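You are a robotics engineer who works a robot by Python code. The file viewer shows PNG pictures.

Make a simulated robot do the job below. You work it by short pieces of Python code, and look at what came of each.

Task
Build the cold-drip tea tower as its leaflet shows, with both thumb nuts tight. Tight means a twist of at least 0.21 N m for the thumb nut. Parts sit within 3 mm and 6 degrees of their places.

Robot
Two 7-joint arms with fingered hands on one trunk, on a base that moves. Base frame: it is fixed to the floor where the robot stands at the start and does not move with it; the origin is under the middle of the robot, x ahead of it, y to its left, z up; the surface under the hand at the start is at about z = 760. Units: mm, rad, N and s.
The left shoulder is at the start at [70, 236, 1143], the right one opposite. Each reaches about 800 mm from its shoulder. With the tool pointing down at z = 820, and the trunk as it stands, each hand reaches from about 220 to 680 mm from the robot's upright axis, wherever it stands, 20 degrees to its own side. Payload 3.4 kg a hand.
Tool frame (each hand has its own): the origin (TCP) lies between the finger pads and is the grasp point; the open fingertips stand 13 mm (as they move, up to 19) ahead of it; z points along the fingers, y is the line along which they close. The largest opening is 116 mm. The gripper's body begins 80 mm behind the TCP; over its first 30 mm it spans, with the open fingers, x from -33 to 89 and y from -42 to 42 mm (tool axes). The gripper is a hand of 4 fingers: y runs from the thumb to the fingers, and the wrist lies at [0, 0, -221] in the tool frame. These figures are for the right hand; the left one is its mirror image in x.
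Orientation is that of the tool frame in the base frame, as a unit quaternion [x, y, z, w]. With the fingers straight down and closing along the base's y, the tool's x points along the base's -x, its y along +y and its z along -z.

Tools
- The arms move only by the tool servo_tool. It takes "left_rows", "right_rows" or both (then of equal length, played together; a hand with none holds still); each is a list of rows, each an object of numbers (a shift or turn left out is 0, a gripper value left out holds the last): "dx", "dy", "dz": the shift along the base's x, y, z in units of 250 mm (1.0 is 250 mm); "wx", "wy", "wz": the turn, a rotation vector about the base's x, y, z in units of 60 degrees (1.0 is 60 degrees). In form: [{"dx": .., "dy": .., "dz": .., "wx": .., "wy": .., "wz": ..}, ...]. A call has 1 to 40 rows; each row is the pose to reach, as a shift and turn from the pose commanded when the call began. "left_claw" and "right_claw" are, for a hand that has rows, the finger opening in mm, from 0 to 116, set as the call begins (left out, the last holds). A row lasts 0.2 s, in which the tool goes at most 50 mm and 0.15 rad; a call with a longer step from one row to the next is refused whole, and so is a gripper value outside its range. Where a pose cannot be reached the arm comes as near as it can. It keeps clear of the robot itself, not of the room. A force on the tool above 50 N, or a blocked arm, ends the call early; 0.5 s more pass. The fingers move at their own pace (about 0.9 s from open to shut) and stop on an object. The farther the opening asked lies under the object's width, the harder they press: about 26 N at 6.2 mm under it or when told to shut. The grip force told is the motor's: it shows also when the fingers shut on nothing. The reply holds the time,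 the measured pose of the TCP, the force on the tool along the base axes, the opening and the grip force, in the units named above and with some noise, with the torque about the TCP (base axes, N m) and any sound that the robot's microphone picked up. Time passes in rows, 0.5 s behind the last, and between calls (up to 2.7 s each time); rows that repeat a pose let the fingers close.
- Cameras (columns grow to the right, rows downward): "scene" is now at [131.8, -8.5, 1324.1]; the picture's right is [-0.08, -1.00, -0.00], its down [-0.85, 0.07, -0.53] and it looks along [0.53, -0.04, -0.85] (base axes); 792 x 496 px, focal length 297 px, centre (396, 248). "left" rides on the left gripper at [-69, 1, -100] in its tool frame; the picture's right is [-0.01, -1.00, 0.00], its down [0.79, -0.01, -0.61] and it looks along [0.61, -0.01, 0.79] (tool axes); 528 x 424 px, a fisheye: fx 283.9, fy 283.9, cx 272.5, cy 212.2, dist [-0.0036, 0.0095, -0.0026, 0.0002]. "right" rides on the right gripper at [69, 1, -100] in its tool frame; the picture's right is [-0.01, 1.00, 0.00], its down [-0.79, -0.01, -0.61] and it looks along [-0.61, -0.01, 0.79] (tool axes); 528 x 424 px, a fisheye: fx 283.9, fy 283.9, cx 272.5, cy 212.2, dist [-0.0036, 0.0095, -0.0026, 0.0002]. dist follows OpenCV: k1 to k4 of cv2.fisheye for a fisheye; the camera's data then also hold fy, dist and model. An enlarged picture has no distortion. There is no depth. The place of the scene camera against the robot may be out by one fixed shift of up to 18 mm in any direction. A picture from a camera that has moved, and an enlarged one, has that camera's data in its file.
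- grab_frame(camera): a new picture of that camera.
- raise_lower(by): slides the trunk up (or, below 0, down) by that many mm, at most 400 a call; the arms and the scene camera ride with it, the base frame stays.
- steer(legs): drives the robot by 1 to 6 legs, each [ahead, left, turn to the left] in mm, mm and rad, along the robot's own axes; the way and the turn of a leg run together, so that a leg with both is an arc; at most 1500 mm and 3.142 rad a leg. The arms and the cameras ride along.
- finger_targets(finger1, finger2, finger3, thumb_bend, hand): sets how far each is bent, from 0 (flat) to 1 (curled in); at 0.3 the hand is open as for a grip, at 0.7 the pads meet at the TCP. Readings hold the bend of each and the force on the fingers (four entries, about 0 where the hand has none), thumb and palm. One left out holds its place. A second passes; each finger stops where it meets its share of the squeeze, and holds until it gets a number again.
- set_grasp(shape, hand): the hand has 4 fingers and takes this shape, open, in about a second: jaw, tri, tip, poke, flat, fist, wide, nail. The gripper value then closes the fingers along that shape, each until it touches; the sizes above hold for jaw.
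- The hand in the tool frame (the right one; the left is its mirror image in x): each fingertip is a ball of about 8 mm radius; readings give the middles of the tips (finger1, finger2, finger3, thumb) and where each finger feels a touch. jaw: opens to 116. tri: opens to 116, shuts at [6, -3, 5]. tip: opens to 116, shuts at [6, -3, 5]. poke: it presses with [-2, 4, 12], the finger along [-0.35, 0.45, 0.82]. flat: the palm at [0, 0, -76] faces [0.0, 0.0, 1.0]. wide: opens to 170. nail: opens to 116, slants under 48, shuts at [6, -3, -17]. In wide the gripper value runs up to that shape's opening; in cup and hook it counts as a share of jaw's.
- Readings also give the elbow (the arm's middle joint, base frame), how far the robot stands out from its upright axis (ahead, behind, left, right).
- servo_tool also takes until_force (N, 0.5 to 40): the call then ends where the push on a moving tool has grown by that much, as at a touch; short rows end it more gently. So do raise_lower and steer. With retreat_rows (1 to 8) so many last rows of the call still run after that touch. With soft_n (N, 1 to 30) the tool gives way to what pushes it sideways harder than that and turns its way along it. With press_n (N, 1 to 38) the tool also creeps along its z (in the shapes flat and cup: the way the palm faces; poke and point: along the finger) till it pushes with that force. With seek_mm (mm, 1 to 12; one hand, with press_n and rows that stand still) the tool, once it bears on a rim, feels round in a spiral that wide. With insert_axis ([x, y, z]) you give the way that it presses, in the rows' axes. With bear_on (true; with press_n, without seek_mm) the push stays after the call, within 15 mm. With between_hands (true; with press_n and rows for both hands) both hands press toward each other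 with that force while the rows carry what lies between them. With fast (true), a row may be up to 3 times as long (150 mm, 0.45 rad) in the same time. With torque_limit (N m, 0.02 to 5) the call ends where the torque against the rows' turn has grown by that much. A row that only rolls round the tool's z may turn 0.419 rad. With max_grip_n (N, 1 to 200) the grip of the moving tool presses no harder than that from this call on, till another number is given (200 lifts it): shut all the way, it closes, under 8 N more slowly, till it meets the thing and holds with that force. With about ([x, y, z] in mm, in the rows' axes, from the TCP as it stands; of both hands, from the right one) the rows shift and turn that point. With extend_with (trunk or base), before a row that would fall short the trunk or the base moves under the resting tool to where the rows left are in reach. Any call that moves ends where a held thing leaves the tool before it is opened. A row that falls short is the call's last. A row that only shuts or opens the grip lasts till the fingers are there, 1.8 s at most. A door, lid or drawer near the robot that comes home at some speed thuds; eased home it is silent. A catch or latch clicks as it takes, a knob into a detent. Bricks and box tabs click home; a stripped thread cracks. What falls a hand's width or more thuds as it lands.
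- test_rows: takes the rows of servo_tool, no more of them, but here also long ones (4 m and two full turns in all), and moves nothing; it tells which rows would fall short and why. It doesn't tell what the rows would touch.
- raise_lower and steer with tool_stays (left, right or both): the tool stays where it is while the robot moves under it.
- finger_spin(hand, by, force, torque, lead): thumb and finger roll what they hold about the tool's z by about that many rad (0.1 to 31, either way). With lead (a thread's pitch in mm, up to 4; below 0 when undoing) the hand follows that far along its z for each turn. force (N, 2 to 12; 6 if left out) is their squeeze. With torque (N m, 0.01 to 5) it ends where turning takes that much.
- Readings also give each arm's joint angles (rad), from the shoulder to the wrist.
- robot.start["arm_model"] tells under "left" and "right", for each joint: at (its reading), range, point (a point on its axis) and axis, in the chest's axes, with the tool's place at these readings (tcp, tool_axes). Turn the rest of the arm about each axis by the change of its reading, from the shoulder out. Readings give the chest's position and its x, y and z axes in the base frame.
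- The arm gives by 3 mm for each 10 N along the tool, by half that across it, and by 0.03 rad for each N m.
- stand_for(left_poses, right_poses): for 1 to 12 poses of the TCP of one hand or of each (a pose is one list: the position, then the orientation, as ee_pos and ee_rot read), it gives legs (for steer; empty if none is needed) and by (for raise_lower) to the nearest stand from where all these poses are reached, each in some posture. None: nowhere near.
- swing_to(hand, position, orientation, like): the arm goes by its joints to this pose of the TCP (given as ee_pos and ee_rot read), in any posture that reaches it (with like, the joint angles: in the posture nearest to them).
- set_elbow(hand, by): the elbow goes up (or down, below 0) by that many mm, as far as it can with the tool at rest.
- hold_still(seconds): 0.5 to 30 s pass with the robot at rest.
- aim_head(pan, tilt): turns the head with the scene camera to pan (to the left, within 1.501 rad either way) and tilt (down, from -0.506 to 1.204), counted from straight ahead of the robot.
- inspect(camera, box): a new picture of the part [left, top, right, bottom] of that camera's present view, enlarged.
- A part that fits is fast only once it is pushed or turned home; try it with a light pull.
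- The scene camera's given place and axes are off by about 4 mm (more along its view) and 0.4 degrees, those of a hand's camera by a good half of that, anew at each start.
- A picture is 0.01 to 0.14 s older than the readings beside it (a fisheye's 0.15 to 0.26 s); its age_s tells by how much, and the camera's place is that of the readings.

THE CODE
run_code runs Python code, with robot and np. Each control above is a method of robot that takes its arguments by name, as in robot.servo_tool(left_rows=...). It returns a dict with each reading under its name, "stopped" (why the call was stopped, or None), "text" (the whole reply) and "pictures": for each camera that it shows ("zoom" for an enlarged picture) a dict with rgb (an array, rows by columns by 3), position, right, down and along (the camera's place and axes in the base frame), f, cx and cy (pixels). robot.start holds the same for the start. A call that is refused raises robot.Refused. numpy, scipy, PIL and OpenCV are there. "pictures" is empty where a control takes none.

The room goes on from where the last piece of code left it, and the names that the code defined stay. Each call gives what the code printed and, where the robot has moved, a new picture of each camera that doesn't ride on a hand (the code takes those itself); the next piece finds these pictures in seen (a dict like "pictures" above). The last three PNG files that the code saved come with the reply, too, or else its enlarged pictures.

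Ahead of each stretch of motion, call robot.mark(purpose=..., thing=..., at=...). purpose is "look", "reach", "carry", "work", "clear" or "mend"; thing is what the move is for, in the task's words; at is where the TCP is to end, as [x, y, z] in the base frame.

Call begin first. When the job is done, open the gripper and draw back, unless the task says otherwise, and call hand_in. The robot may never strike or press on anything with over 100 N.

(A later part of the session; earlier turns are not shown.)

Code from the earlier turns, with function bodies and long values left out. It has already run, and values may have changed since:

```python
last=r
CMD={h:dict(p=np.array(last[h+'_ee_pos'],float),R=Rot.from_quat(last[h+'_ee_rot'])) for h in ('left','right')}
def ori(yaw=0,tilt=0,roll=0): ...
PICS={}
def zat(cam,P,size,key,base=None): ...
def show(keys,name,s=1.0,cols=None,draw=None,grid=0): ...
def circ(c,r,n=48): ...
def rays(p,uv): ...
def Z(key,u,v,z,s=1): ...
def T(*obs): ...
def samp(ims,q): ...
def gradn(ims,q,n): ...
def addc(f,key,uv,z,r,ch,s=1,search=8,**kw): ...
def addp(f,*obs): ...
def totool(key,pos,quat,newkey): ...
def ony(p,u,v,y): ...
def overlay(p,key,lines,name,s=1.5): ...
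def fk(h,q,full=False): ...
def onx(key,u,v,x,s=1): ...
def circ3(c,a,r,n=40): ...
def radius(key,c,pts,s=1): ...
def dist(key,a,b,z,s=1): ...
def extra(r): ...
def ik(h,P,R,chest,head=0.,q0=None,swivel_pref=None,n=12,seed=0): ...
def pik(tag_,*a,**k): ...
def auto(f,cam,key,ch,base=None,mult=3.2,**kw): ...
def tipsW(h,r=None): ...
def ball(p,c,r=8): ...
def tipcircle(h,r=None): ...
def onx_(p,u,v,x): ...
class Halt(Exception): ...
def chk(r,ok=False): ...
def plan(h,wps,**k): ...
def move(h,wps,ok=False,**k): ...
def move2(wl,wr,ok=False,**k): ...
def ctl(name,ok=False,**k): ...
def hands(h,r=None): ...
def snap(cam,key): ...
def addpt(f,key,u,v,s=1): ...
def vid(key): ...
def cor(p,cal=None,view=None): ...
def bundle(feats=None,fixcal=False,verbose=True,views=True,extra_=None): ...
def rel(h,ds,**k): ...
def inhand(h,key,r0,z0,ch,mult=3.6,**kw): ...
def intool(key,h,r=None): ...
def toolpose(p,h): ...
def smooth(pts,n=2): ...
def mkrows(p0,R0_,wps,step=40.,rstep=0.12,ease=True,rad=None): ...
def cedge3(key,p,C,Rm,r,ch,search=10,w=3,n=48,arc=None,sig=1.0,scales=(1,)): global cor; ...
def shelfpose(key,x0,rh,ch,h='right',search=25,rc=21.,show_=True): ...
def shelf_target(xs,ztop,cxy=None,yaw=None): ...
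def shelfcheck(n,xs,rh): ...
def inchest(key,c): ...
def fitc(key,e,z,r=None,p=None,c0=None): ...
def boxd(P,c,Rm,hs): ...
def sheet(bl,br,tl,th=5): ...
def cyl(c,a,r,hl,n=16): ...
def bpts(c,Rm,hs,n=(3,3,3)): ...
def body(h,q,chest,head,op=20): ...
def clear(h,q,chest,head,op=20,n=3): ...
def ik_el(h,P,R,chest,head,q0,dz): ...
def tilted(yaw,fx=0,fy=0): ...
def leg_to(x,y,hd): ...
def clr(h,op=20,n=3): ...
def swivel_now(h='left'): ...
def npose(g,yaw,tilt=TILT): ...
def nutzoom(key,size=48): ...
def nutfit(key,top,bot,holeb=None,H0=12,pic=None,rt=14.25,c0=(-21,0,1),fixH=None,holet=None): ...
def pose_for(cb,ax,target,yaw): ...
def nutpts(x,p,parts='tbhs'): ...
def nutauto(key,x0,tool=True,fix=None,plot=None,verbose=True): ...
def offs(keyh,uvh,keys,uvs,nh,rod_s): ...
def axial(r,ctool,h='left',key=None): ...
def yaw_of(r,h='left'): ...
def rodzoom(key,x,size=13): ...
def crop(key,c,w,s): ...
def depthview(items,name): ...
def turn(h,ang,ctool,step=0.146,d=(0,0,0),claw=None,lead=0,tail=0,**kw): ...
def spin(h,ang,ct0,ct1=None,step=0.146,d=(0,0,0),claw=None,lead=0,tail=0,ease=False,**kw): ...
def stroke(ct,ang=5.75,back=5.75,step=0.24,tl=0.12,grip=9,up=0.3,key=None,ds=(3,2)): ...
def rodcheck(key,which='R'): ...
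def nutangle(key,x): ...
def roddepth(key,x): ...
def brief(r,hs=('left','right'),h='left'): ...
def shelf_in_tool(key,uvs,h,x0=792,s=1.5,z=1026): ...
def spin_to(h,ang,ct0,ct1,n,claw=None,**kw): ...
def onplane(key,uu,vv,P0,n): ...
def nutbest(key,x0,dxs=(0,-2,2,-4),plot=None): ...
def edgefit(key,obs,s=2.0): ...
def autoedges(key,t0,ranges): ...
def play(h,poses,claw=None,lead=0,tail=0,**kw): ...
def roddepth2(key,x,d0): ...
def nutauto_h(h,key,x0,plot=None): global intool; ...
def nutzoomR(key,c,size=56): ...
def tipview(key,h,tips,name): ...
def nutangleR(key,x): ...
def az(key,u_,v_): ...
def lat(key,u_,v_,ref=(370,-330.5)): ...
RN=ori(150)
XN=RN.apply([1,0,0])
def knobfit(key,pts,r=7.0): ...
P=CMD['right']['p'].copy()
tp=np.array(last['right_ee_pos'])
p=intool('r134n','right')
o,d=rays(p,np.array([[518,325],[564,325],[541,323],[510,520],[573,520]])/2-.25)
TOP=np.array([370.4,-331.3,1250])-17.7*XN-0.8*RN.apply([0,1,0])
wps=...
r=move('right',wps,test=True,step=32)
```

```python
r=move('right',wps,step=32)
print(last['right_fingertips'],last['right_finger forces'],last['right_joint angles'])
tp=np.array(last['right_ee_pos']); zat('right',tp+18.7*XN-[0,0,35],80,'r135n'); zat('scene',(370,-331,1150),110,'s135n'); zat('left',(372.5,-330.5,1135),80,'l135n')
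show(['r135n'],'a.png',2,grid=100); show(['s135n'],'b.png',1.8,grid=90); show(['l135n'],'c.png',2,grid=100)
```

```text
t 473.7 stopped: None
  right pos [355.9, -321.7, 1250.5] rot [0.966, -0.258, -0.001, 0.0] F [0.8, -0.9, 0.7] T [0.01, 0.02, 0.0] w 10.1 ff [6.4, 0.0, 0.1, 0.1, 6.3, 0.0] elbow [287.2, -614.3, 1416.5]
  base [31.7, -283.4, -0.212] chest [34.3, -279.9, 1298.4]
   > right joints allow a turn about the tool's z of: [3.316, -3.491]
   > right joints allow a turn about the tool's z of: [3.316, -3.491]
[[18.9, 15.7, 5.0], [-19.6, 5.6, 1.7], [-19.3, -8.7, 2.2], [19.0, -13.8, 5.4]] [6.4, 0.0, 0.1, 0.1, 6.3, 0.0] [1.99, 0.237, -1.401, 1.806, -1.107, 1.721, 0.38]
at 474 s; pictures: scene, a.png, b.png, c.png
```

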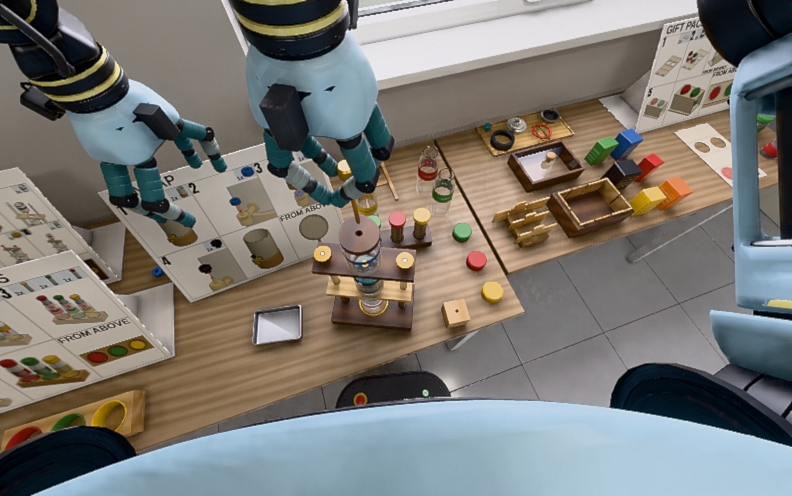

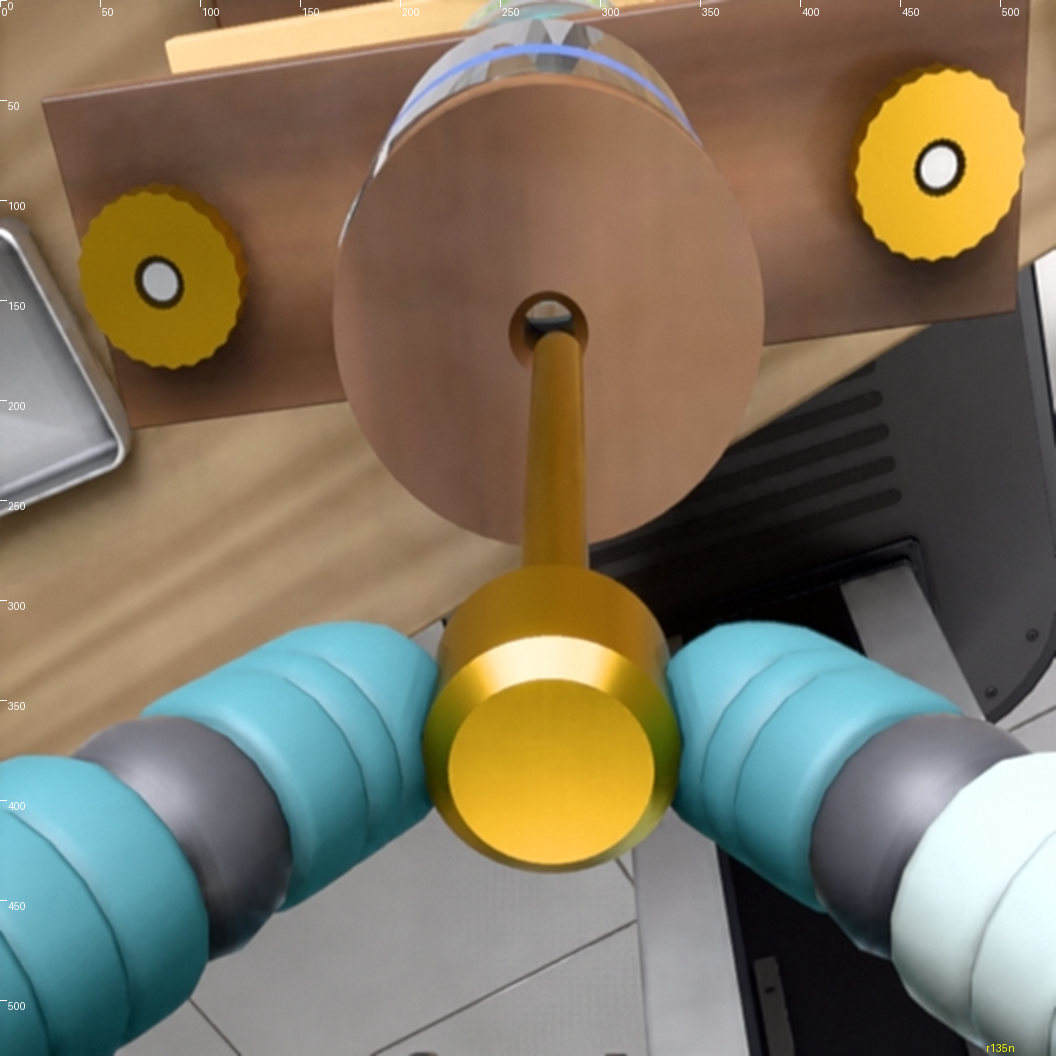

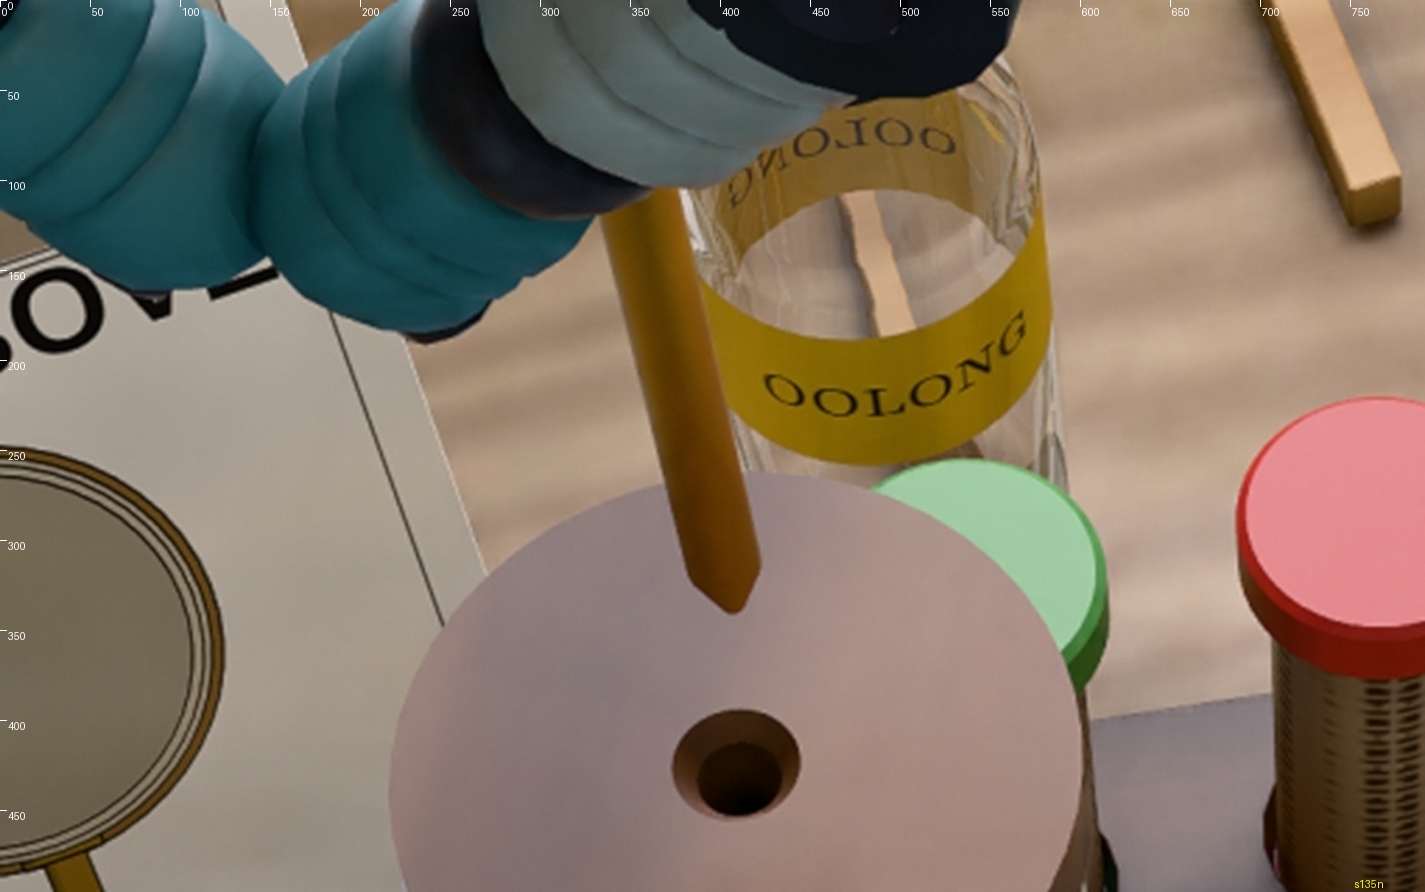

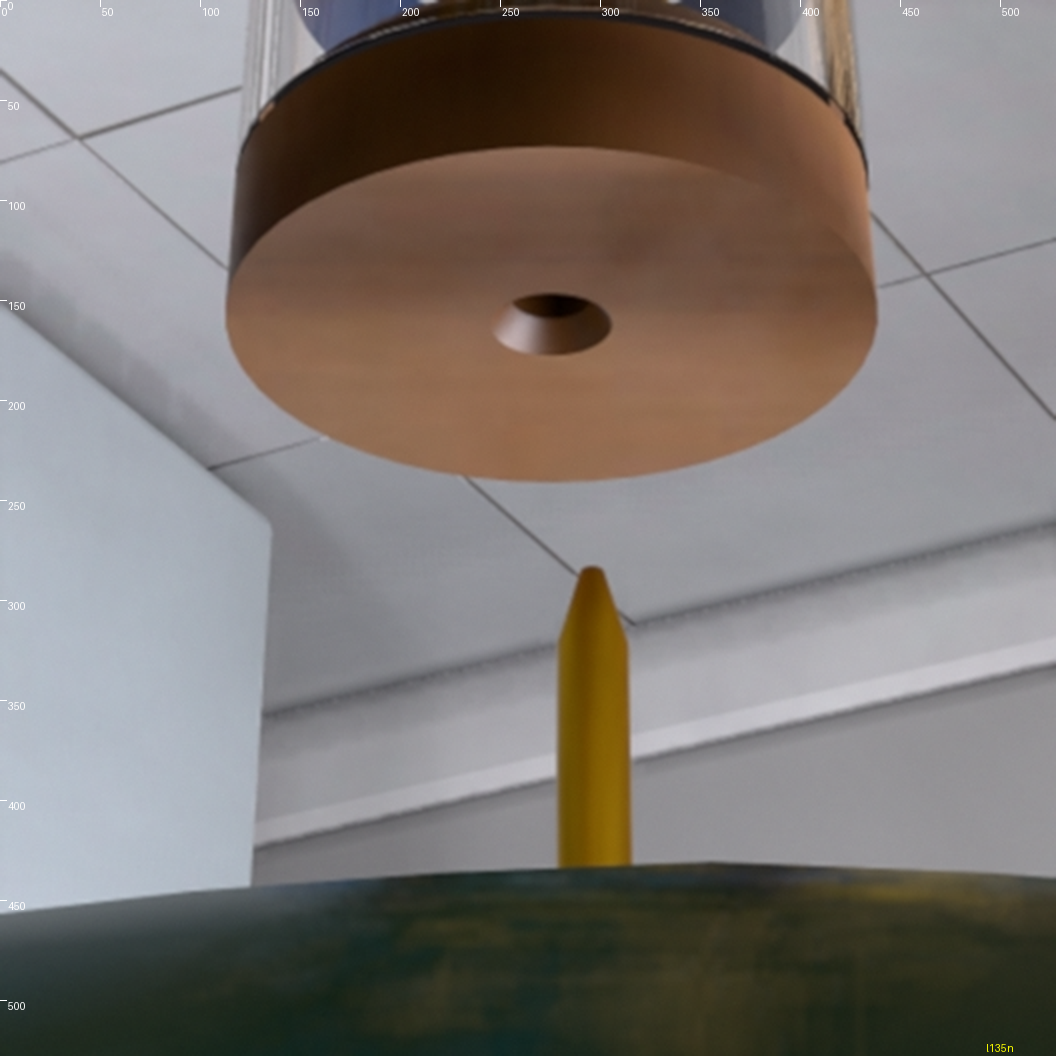

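```python
k=1.8
def L2(key,a,b,k): return lat(key,a/k-.25,b/k-.25)
print('scene hole',L2('s135n',736.5,765,k),'tip',L2('s135n',733,608,k),'shaft low',L2('s135n',(684+759)/2,560,k),'shaft up',L2('s135n',(610+690)/2,235,k))
print('left hole',L2('l135n',552.5,324,2),'tip',L2('l135n',592,568,2),'shaft low',L2('l135n',593.5,645,2),'up',L2('l135n',595,860,2))
print('right hole',L2('r135n',548.5,331,2),'end',L2('r135n',558,355,2),'knob',L2('r135n',551.5,774,2))
print('tip',T(('s135n',733/k,609/k),('l135n',296,284.5)),'hole',T(('s135n',736.5/k,765/k),('l135n',276.2,162)))
print('knob',knobfit('r135n',[[448,774],[655,774],[551.5,679],[551.5,865]]),toolpose(PICS['r135n'],'right')[0])
print('hole by right cam',Z('r135n',548.5/2-.25,331/2-.25,1119), 'knob',Z('r135n',551.5/2-.25,774/2-.25,1252.5))
```

```text
scene hole (-0.2600636291094833, array([0.06, 1.  ]), 1117.8396561858335) tip (-2.7096402956191534, array([0.08, 1.  ]), 1142.0746272279764) shaft low (-2.614409528965578, array([0.08, 1.  ]), 1149.2997261282144) shaft up (-2.479528427594951, array([0.07, 1.  ]), 1192.5026782694156)
left hole (1.2166131522766066, array([ 0.89, -0.45]), 1118.9940350950246) tip (4.358535624541413, array([ 0.9 , -0.44]), 1140.0188726928159) shaft low (4.373993801631541, array([ 0.9 , -0.44]), 1146.158449680182) up (4.203453007492114, array([ 0.9 , -0.44]), 1162.2060700780135)
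right hole (0.8747392306270578, array([-0.51, -0.86]), 1118.1533553877723) end (2.0932125549700364, array([-0.49, -0.87]), 1130.9406199512982) knob (1.0575627568843926, array([-0.5 , -0.86]), 1248.0108861831573)
tip (array([ 372.47, -333.84, 1138.86]), [0.8, 0.8]) hole (array([ 370.31, -331.22, 1118.38]), [0.7, 0.7])
knob [18.53  0.58 -3.  ] [ 355.58 -322.77 1249.67]
hole by right cam [ 369.72 -331.35 1119.  ] knob [ 371.43 -332.56 1252.5 ]
at 474 s; pictures: none, as the robot has not moved
```

```python
r=rel('right',[(-2.0,2.2,-8),(-2.0,2.2,-16),(-1.9,1.7,-75)],step=5,ease=False,until_force=2.5,ok=True)
print(last['right_fingertips'],last['right_finger forces'])
tp=np.array(last['right_ee_pos']); zat('right',tp+18.7*XN-[0,0,35],80,'r136n'); zat('scene',(370,-331,1120),130,'s136n'); zat('left',(372.5,-330.5,1085),140,'l136n')
show(['r136n'],'a.png',2,grid=100); show(['s136n'],'b.png',1.8,grid=90); show(['l136n'],'c.png',2,grid=100)
```

```text
t 477.4 stopped: None
  right pos [353.7, -319.0, 1175.6] rot [0.966, -0.258, -0.001, 0.0] F [-0.2, 0.4, -1.2] T [-0.02, 0.0, -0.02] w 10.1 ff [6.5, 0.0, 0.0, 0.0, 6.4, 0.0] elbow [294.5, -620.9, 1389.8]
  base [31.7, -283.4, -0.212] chest [36.6, -279.6, 1299.3]
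   > right joints allow a turn about the tool's z of: [3.491, -3.491]
   > right joints allow a turn about the tool's z of: [3.491, -3.491]
[[18.9, 15.7, 5.0], [-19.6, 5.6, 1.7], [-19.3, -8.7, 2.2], [19.0, -13.8, 5.4]] [6.5, 0.0, 0.0, 0.0, 6.4, 0.0]
at 477 s; pictures: scene, a.png, b.png, c.png
```

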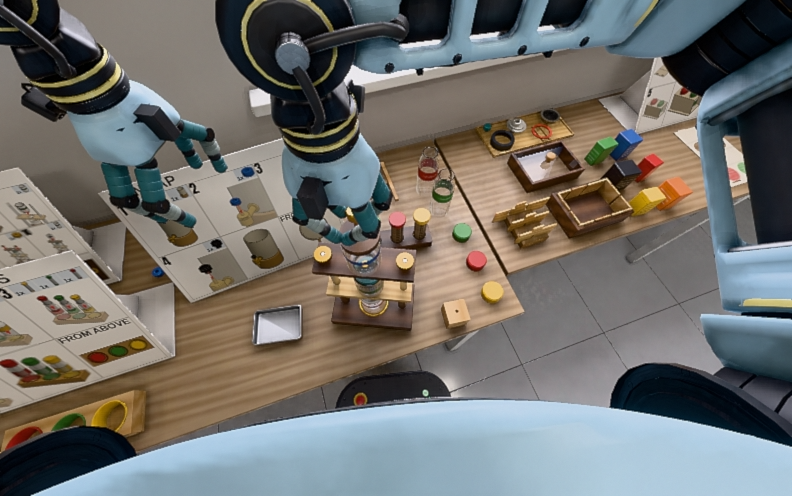

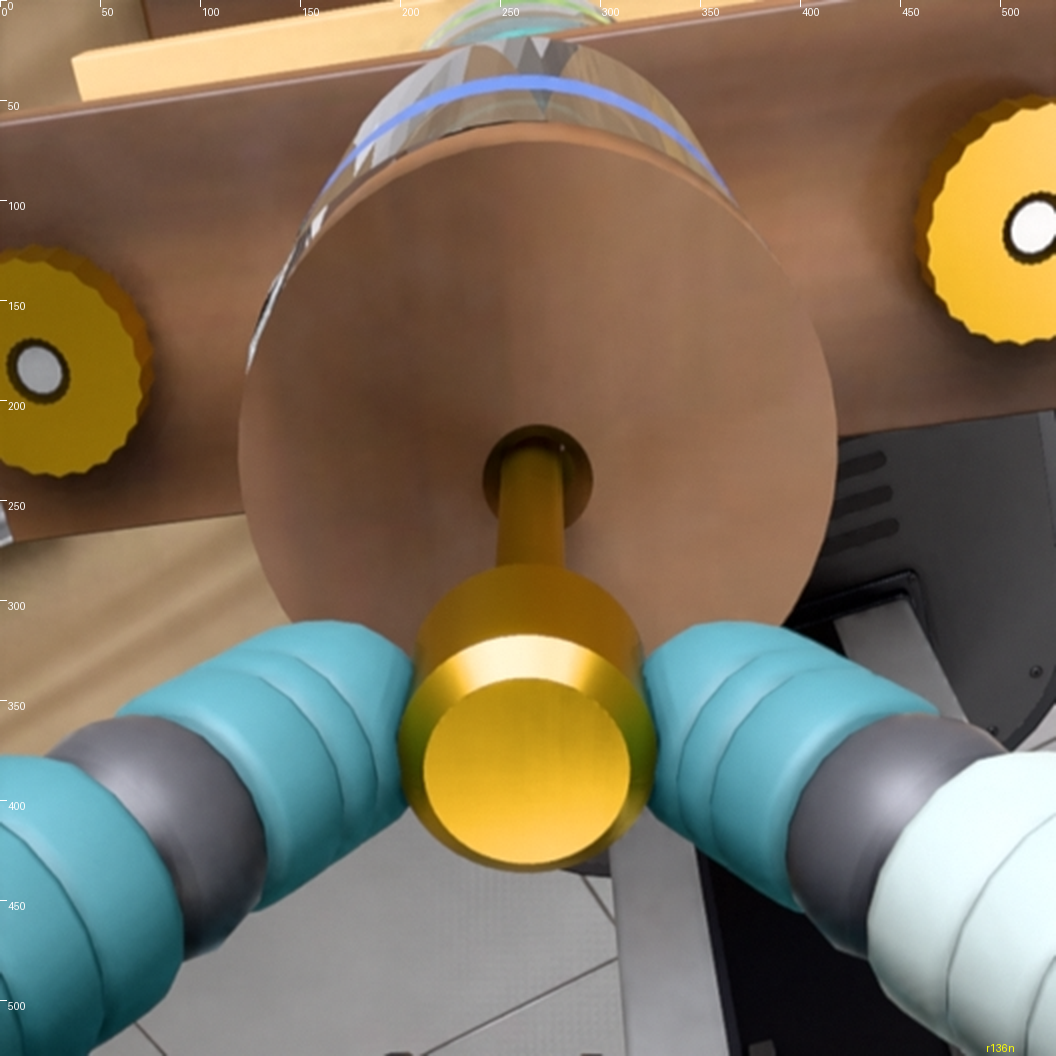

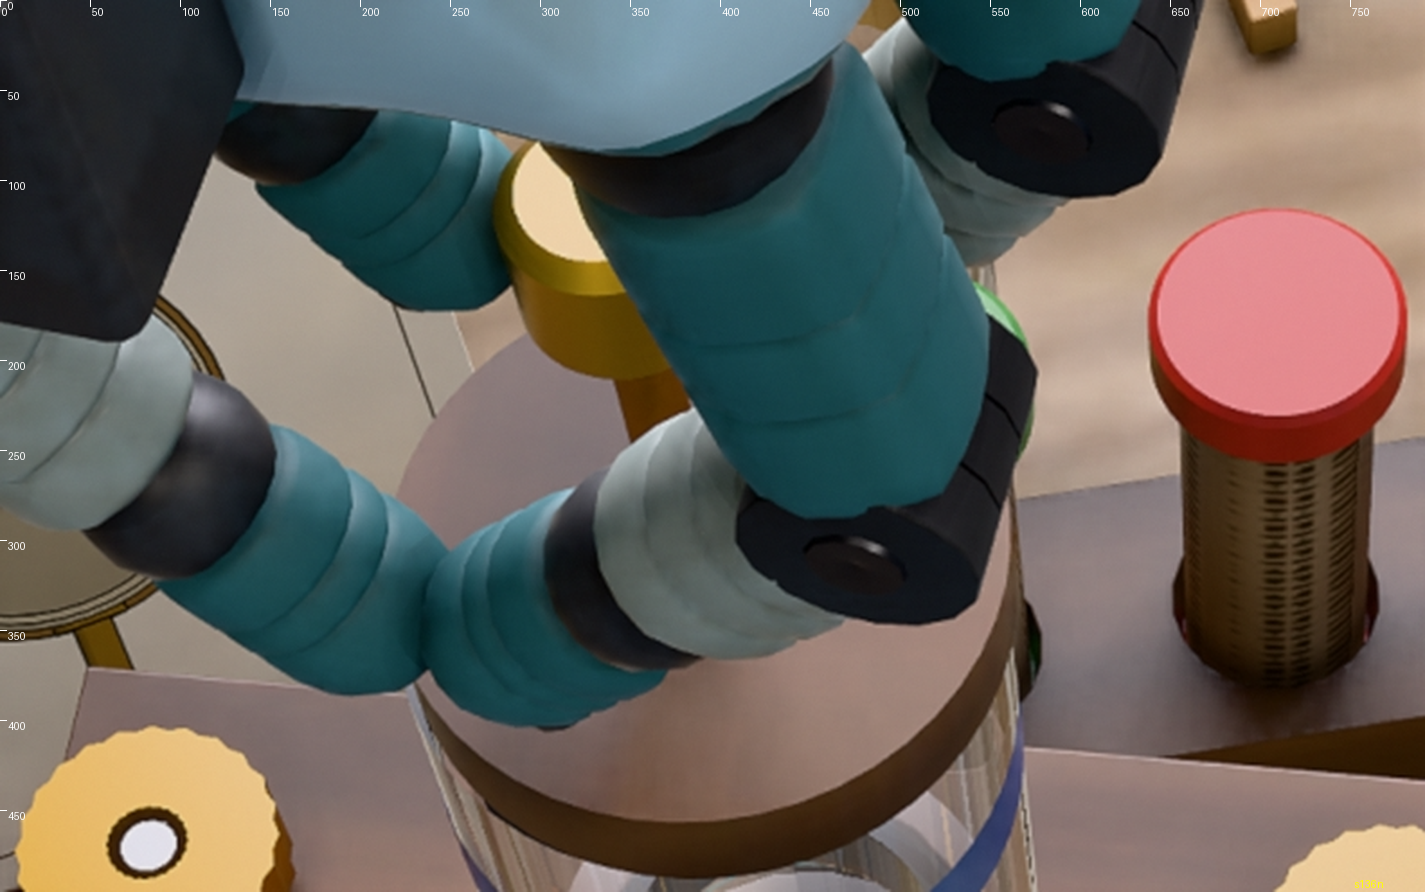

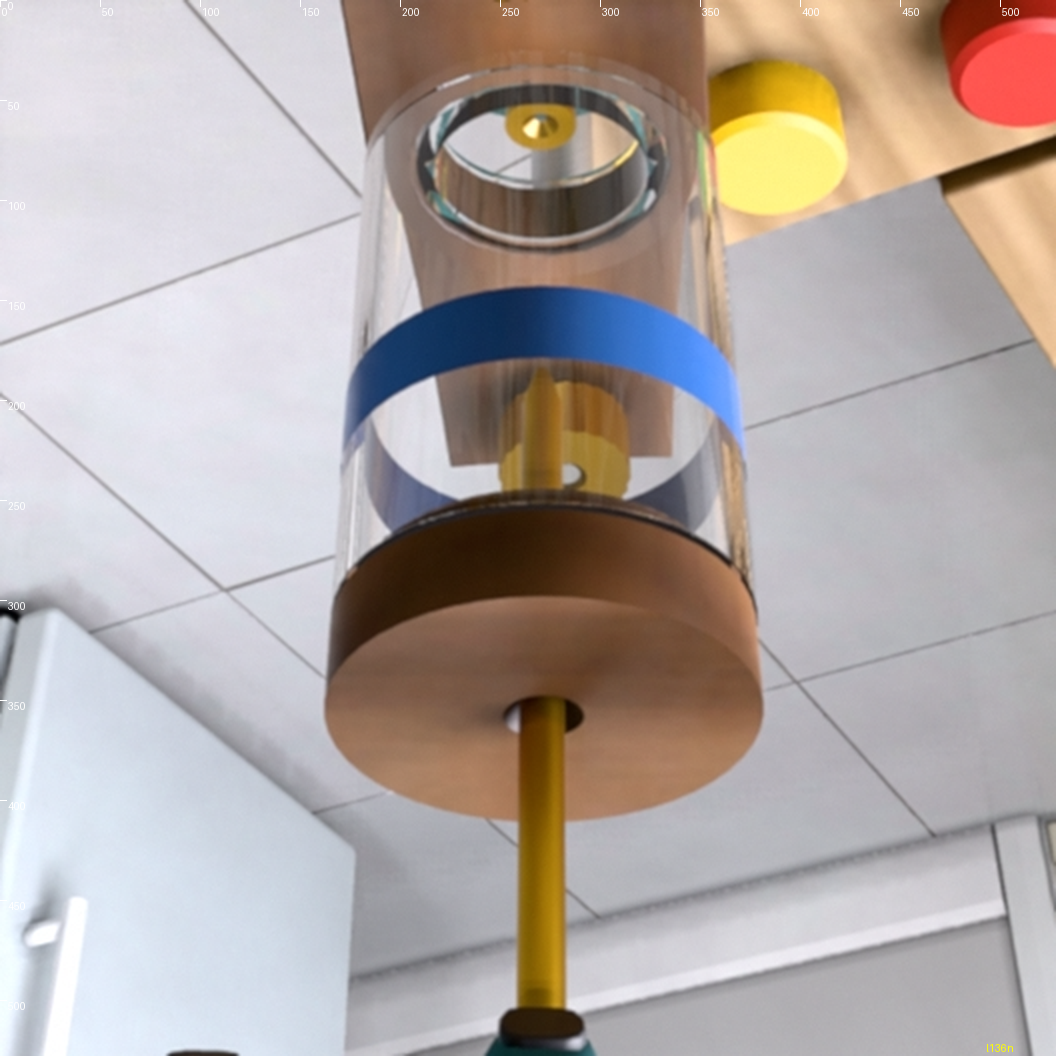

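```python
h=np.array(Z('r136n',537.5/2-.25,478/2-.25,1119)); kb=np.array(Z('r136n',527/2-.25,773/2-.25,toolpose(PICS['r136n'],'right')[0][2]+2.7)); print(h,kb,kb-h)
print('left: seat',L2('l136n',540.5,126,2)[0],'tip',L2('l136n',543,368,2)[0],'hole',L2('l136n',543,716,2)[0],'shaft top',L2('l136n',541.5,990,2)[0])
print('right: hole',L2('r136n',537.5,478,2)[0],'shaft',L2('r136n',531.5,478,2)[0],'knob',L2('r136n',527,773,2)[0])
```

```text
[ 371.01 -329.95 1119.  ] [ 369.99 -328.11 1176.89] [-1.02  1.84 57.89]
left: seat 1.3924444370345408 tip 1.4562093132850615 hole 1.0540318848113814 shaft top 0.623353313542152
right: hole -0.9763338229886994 shaft -1.5576475123404403 knob -2.055953990015647
at 477 s; pictures: none, as the robot has not moved
```

```python
r=rel('right',[(0,-0.8,-15),(0,-0.9,-34)],step=5,ease=False,until_force=2.5,ok=True) if False else None
P=CMD['right']['p'].copy()
zs=list(np.arange(5,36,5))+list(np.arange(37,49,2))
poses=[(P+[0,-0.9*min(1,z/20),-z],RN) for z in zs]
r=play('right',poses,until_force=2.0)
print(r['stopped'],last['right_ee_pos'],last['right_wrist_force'],last['right_fingertips'],last['right_finger forces'])
print([l for l in r['text'].split('\n') if 'sound' in l or 'touch' in l])
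tp=np.array(last['right_ee_pos']); zat('right',tp+18.7*XN-[0,0,25],80,'r137n'); zat('left',(372.5,-330.5,1125),70,'l137k'); zat('left',(372.5,-330.5,1025),60,'l137s')
show(['r137n'],'a.png',2,grid=100); show(['l137k','l137s'],'b.png',1.5,grid=75)
```

```text
stopped in row 13 (right hand): the force on the tool changed by as much as was asked; the commanded pose now lies on the row's line, as far along as the tool got [355.0, -320.6, 1133.6] [-0.1, -1.1, 0.2] [[18.9, 15.7, 5.0], [-19.6, 5.6, 1.7], [-19.3, -8.7, 2.2], [19.0, -13.8, 5.4]] [6.5, 0.1, 0.1, 0.0, 6.5, 0.1]
['right_touch: [[18.8, 10.1, 5.2], -, -, [19.2, -8.0, 4.4]]']
at 480 s; pictures: scene, a.png, b.png
```

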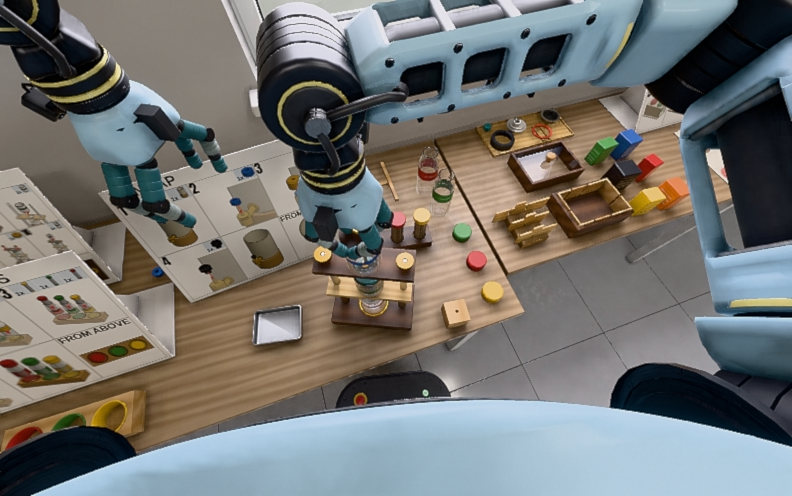

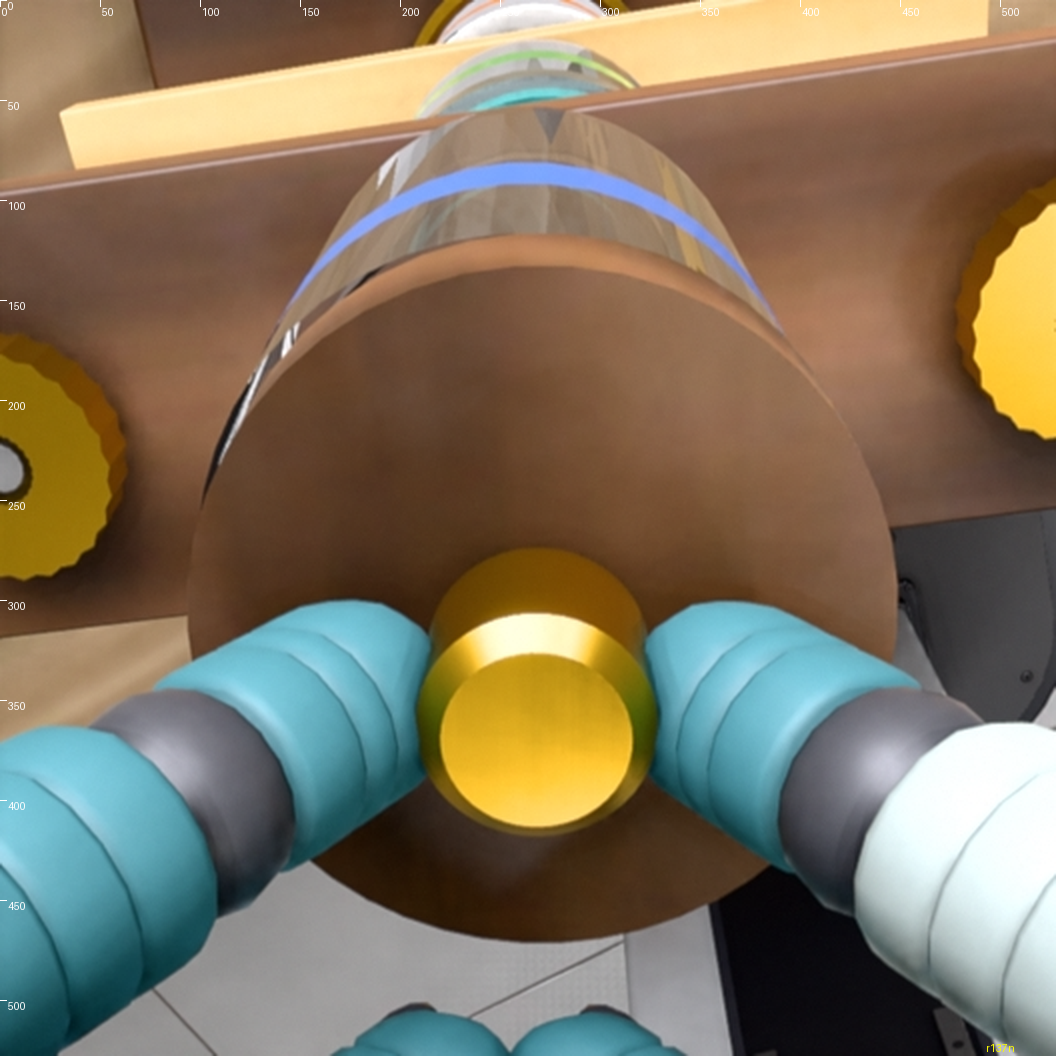

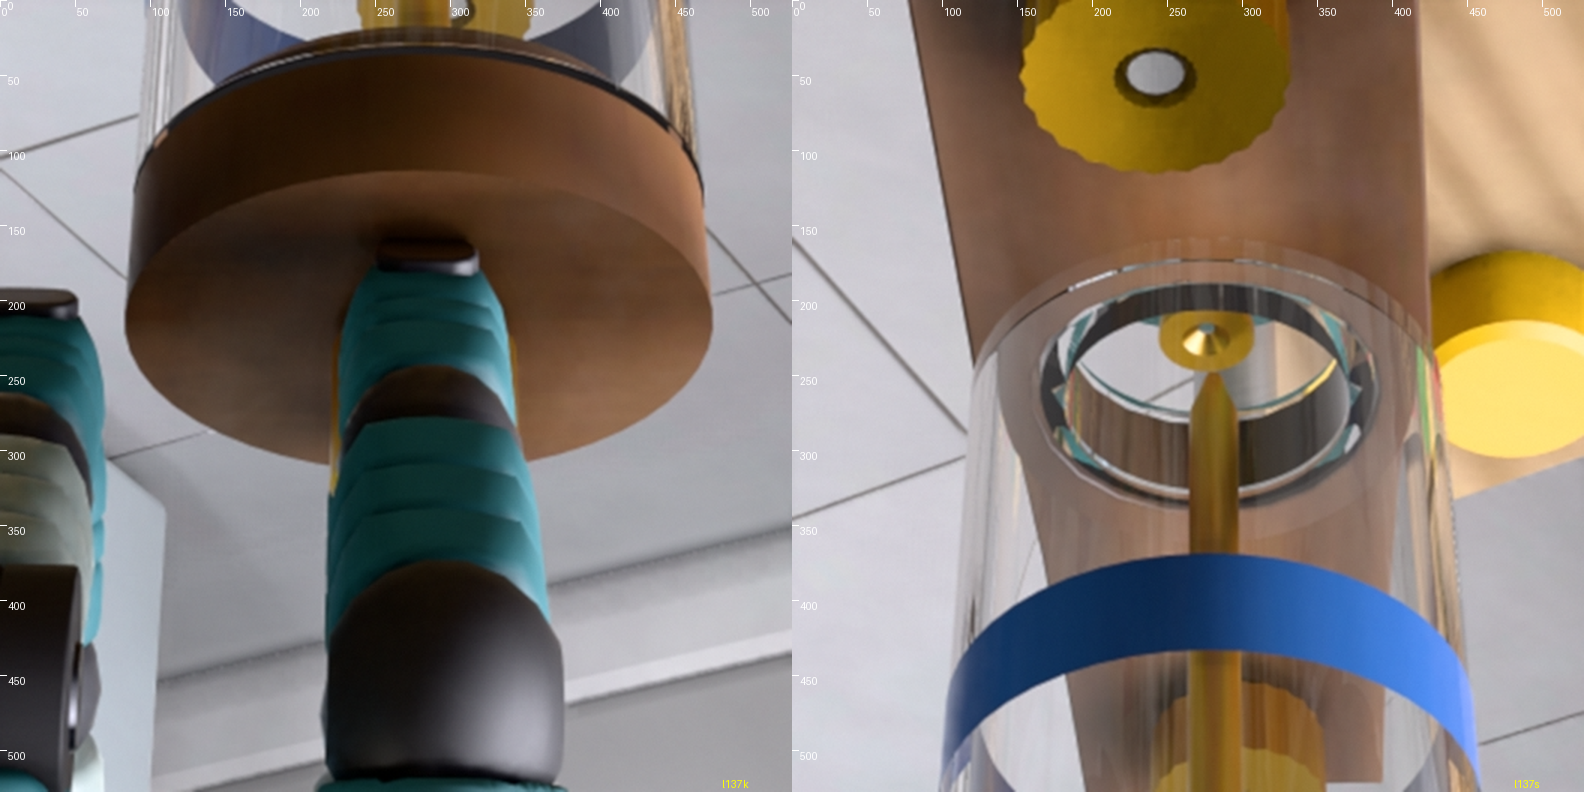

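```python
robot.mark(purpose="clear",thing="brass needle",at=[355,-320.6,1180])
P=CMD['right']['p'].copy()
r=play('right',[(P+[0,0,z],RN) for z in (0.5,0.8,1.0,1.2,5,15,30,46)],claw=40,max_grip_n=8)
print(r['stopped'],last['right_ee_pos'],last['right_grip_width'],last['right_wrist_force'],last['right_finger forces'])
print([l for l in r['text'].split('\n') if 'sound' in l or 'touch' in l])
zat('right',(370,-330.5,1120),80,'r138n'); zat('left',(372.5,-330.5,1125),70,'l138k'); zat('left',(372.5,-330.5,1025),60,'l138s')
show(['r138n'],'a.png',2,grid=100); show(['l138k','l138s'],'b.png',1.5,grid=75)
```

```text
None [354.5, -320.9, 1179.0] 39.6 [0.1, -0.2, 0.3] [0.0, 0.1, 0.0, 0.0, 0.1, 0.0]
[]
at 483 s; pictures: scene, a.png, b.png
```

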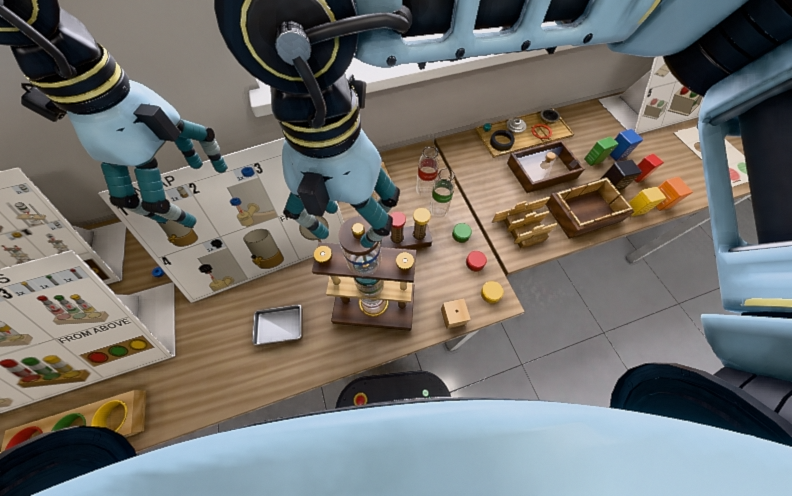

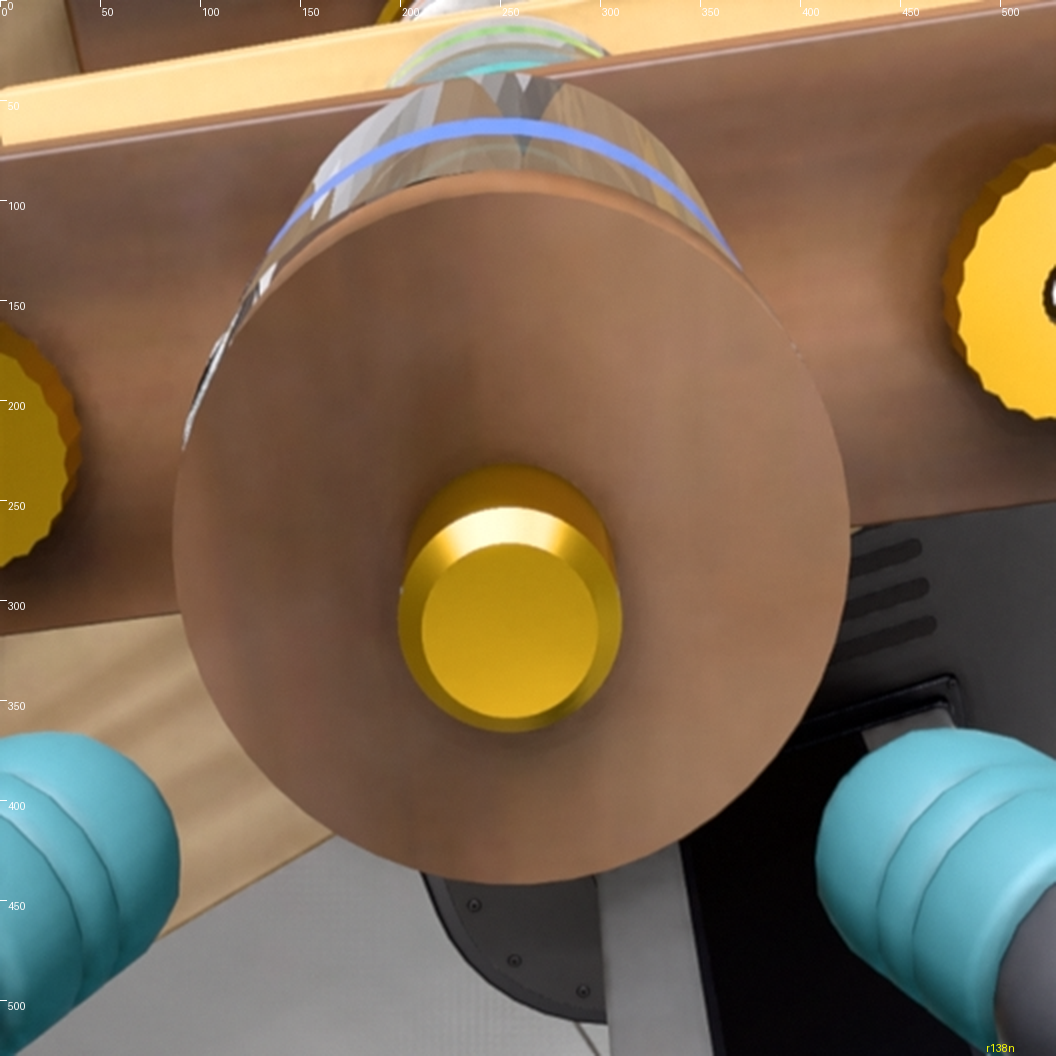

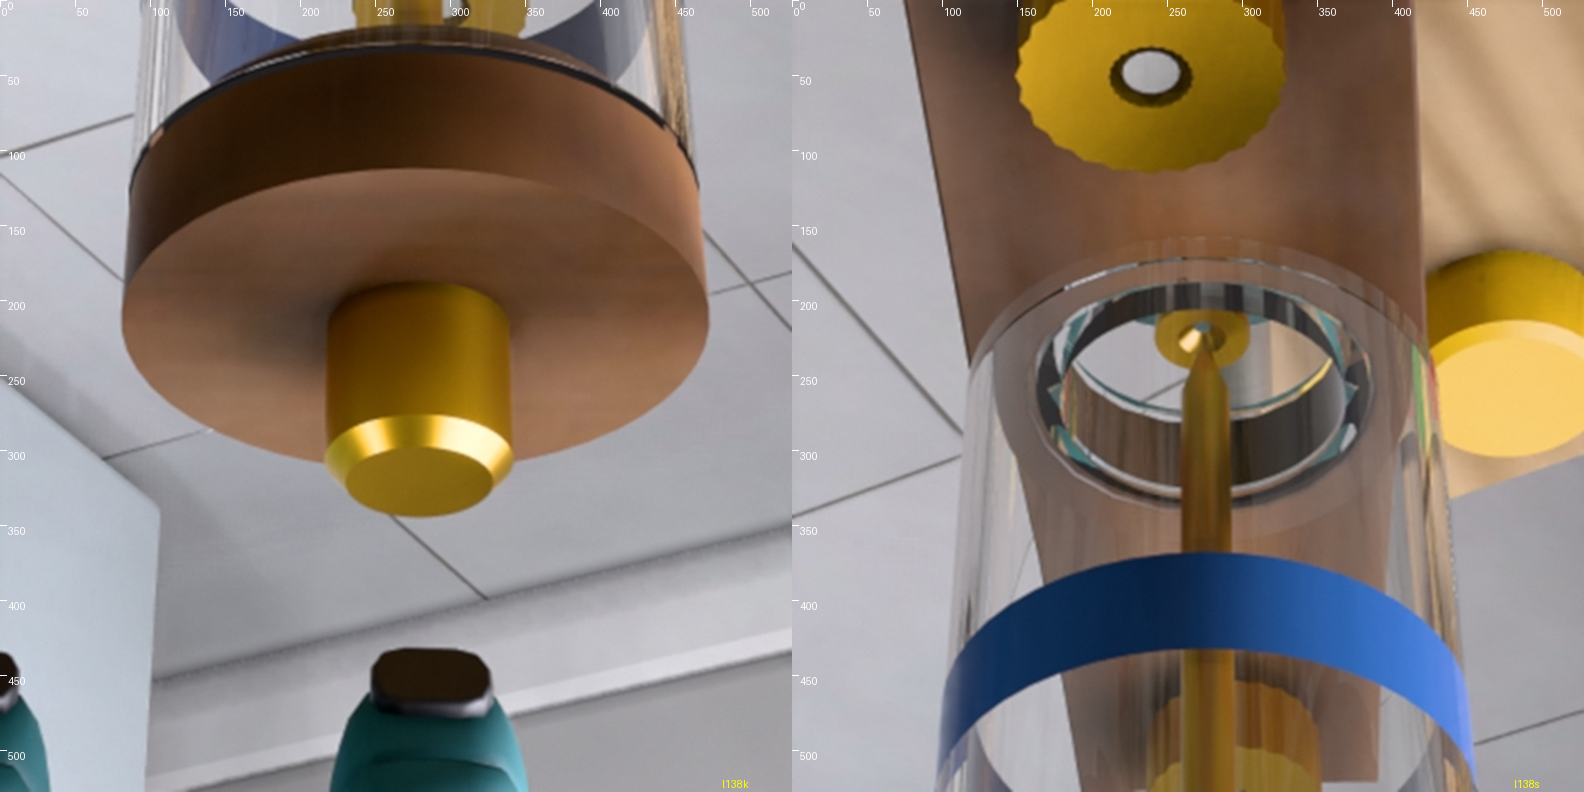

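```python
END=np.array([400,-540,1150.])
robot.mark(purpose="clear",thing="tea tower",at=list(END))
r=move('right',[(np.array([368,-400,1188.]),RN),(END,ori(140))],claw=80,step=40)
zat('scene',(370,-330,1000),330,'s139a'); zat('left',(372.5,-330,960),420,'l139a'); snap('right','r139'); zat('right',(370,-330,960),420,'r139a')
show(['s139a'],'a.png',2); show(['l139a','r139a'],'b.png',1.5)
c=np.array(Z('l138k',415.5/1.5-.2,317/1.5-.2,1119)); print('lid centre',c)
show(['l138k'],'c.png',2,draw=[(circ(c,29.1),'lime'),(circ(c,9),'red'),(circ(c+[0,0,14],7),'cyan')])
```

```text
t 485.2 stopped: None
  right pos [399.8, -541.7, 1148.4] rot [0.939, -0.343, 0.001, -0.002] F [0.1, -1.3, -0.1] T [0.0, 0.01, 0.01] w 80.4 ff [0.1, 0.1, 0.1, 0.0, 0.0, 0.0] elbow [189.5, -762.3, 1341.4]
  base [31.7, -283.4, -0.212] chest [36.7, -281.8, 1297.9]
   > right joints allow a turn about the tool's z of: [2.967, -2.967]
   > right joints allow a turn about the tool's z of: [2.967, -2.967]
lid centre [ 372.11 -329.19 1119.  ]
at 485 s; pictures: scene, a.png, b.png, c.png
```

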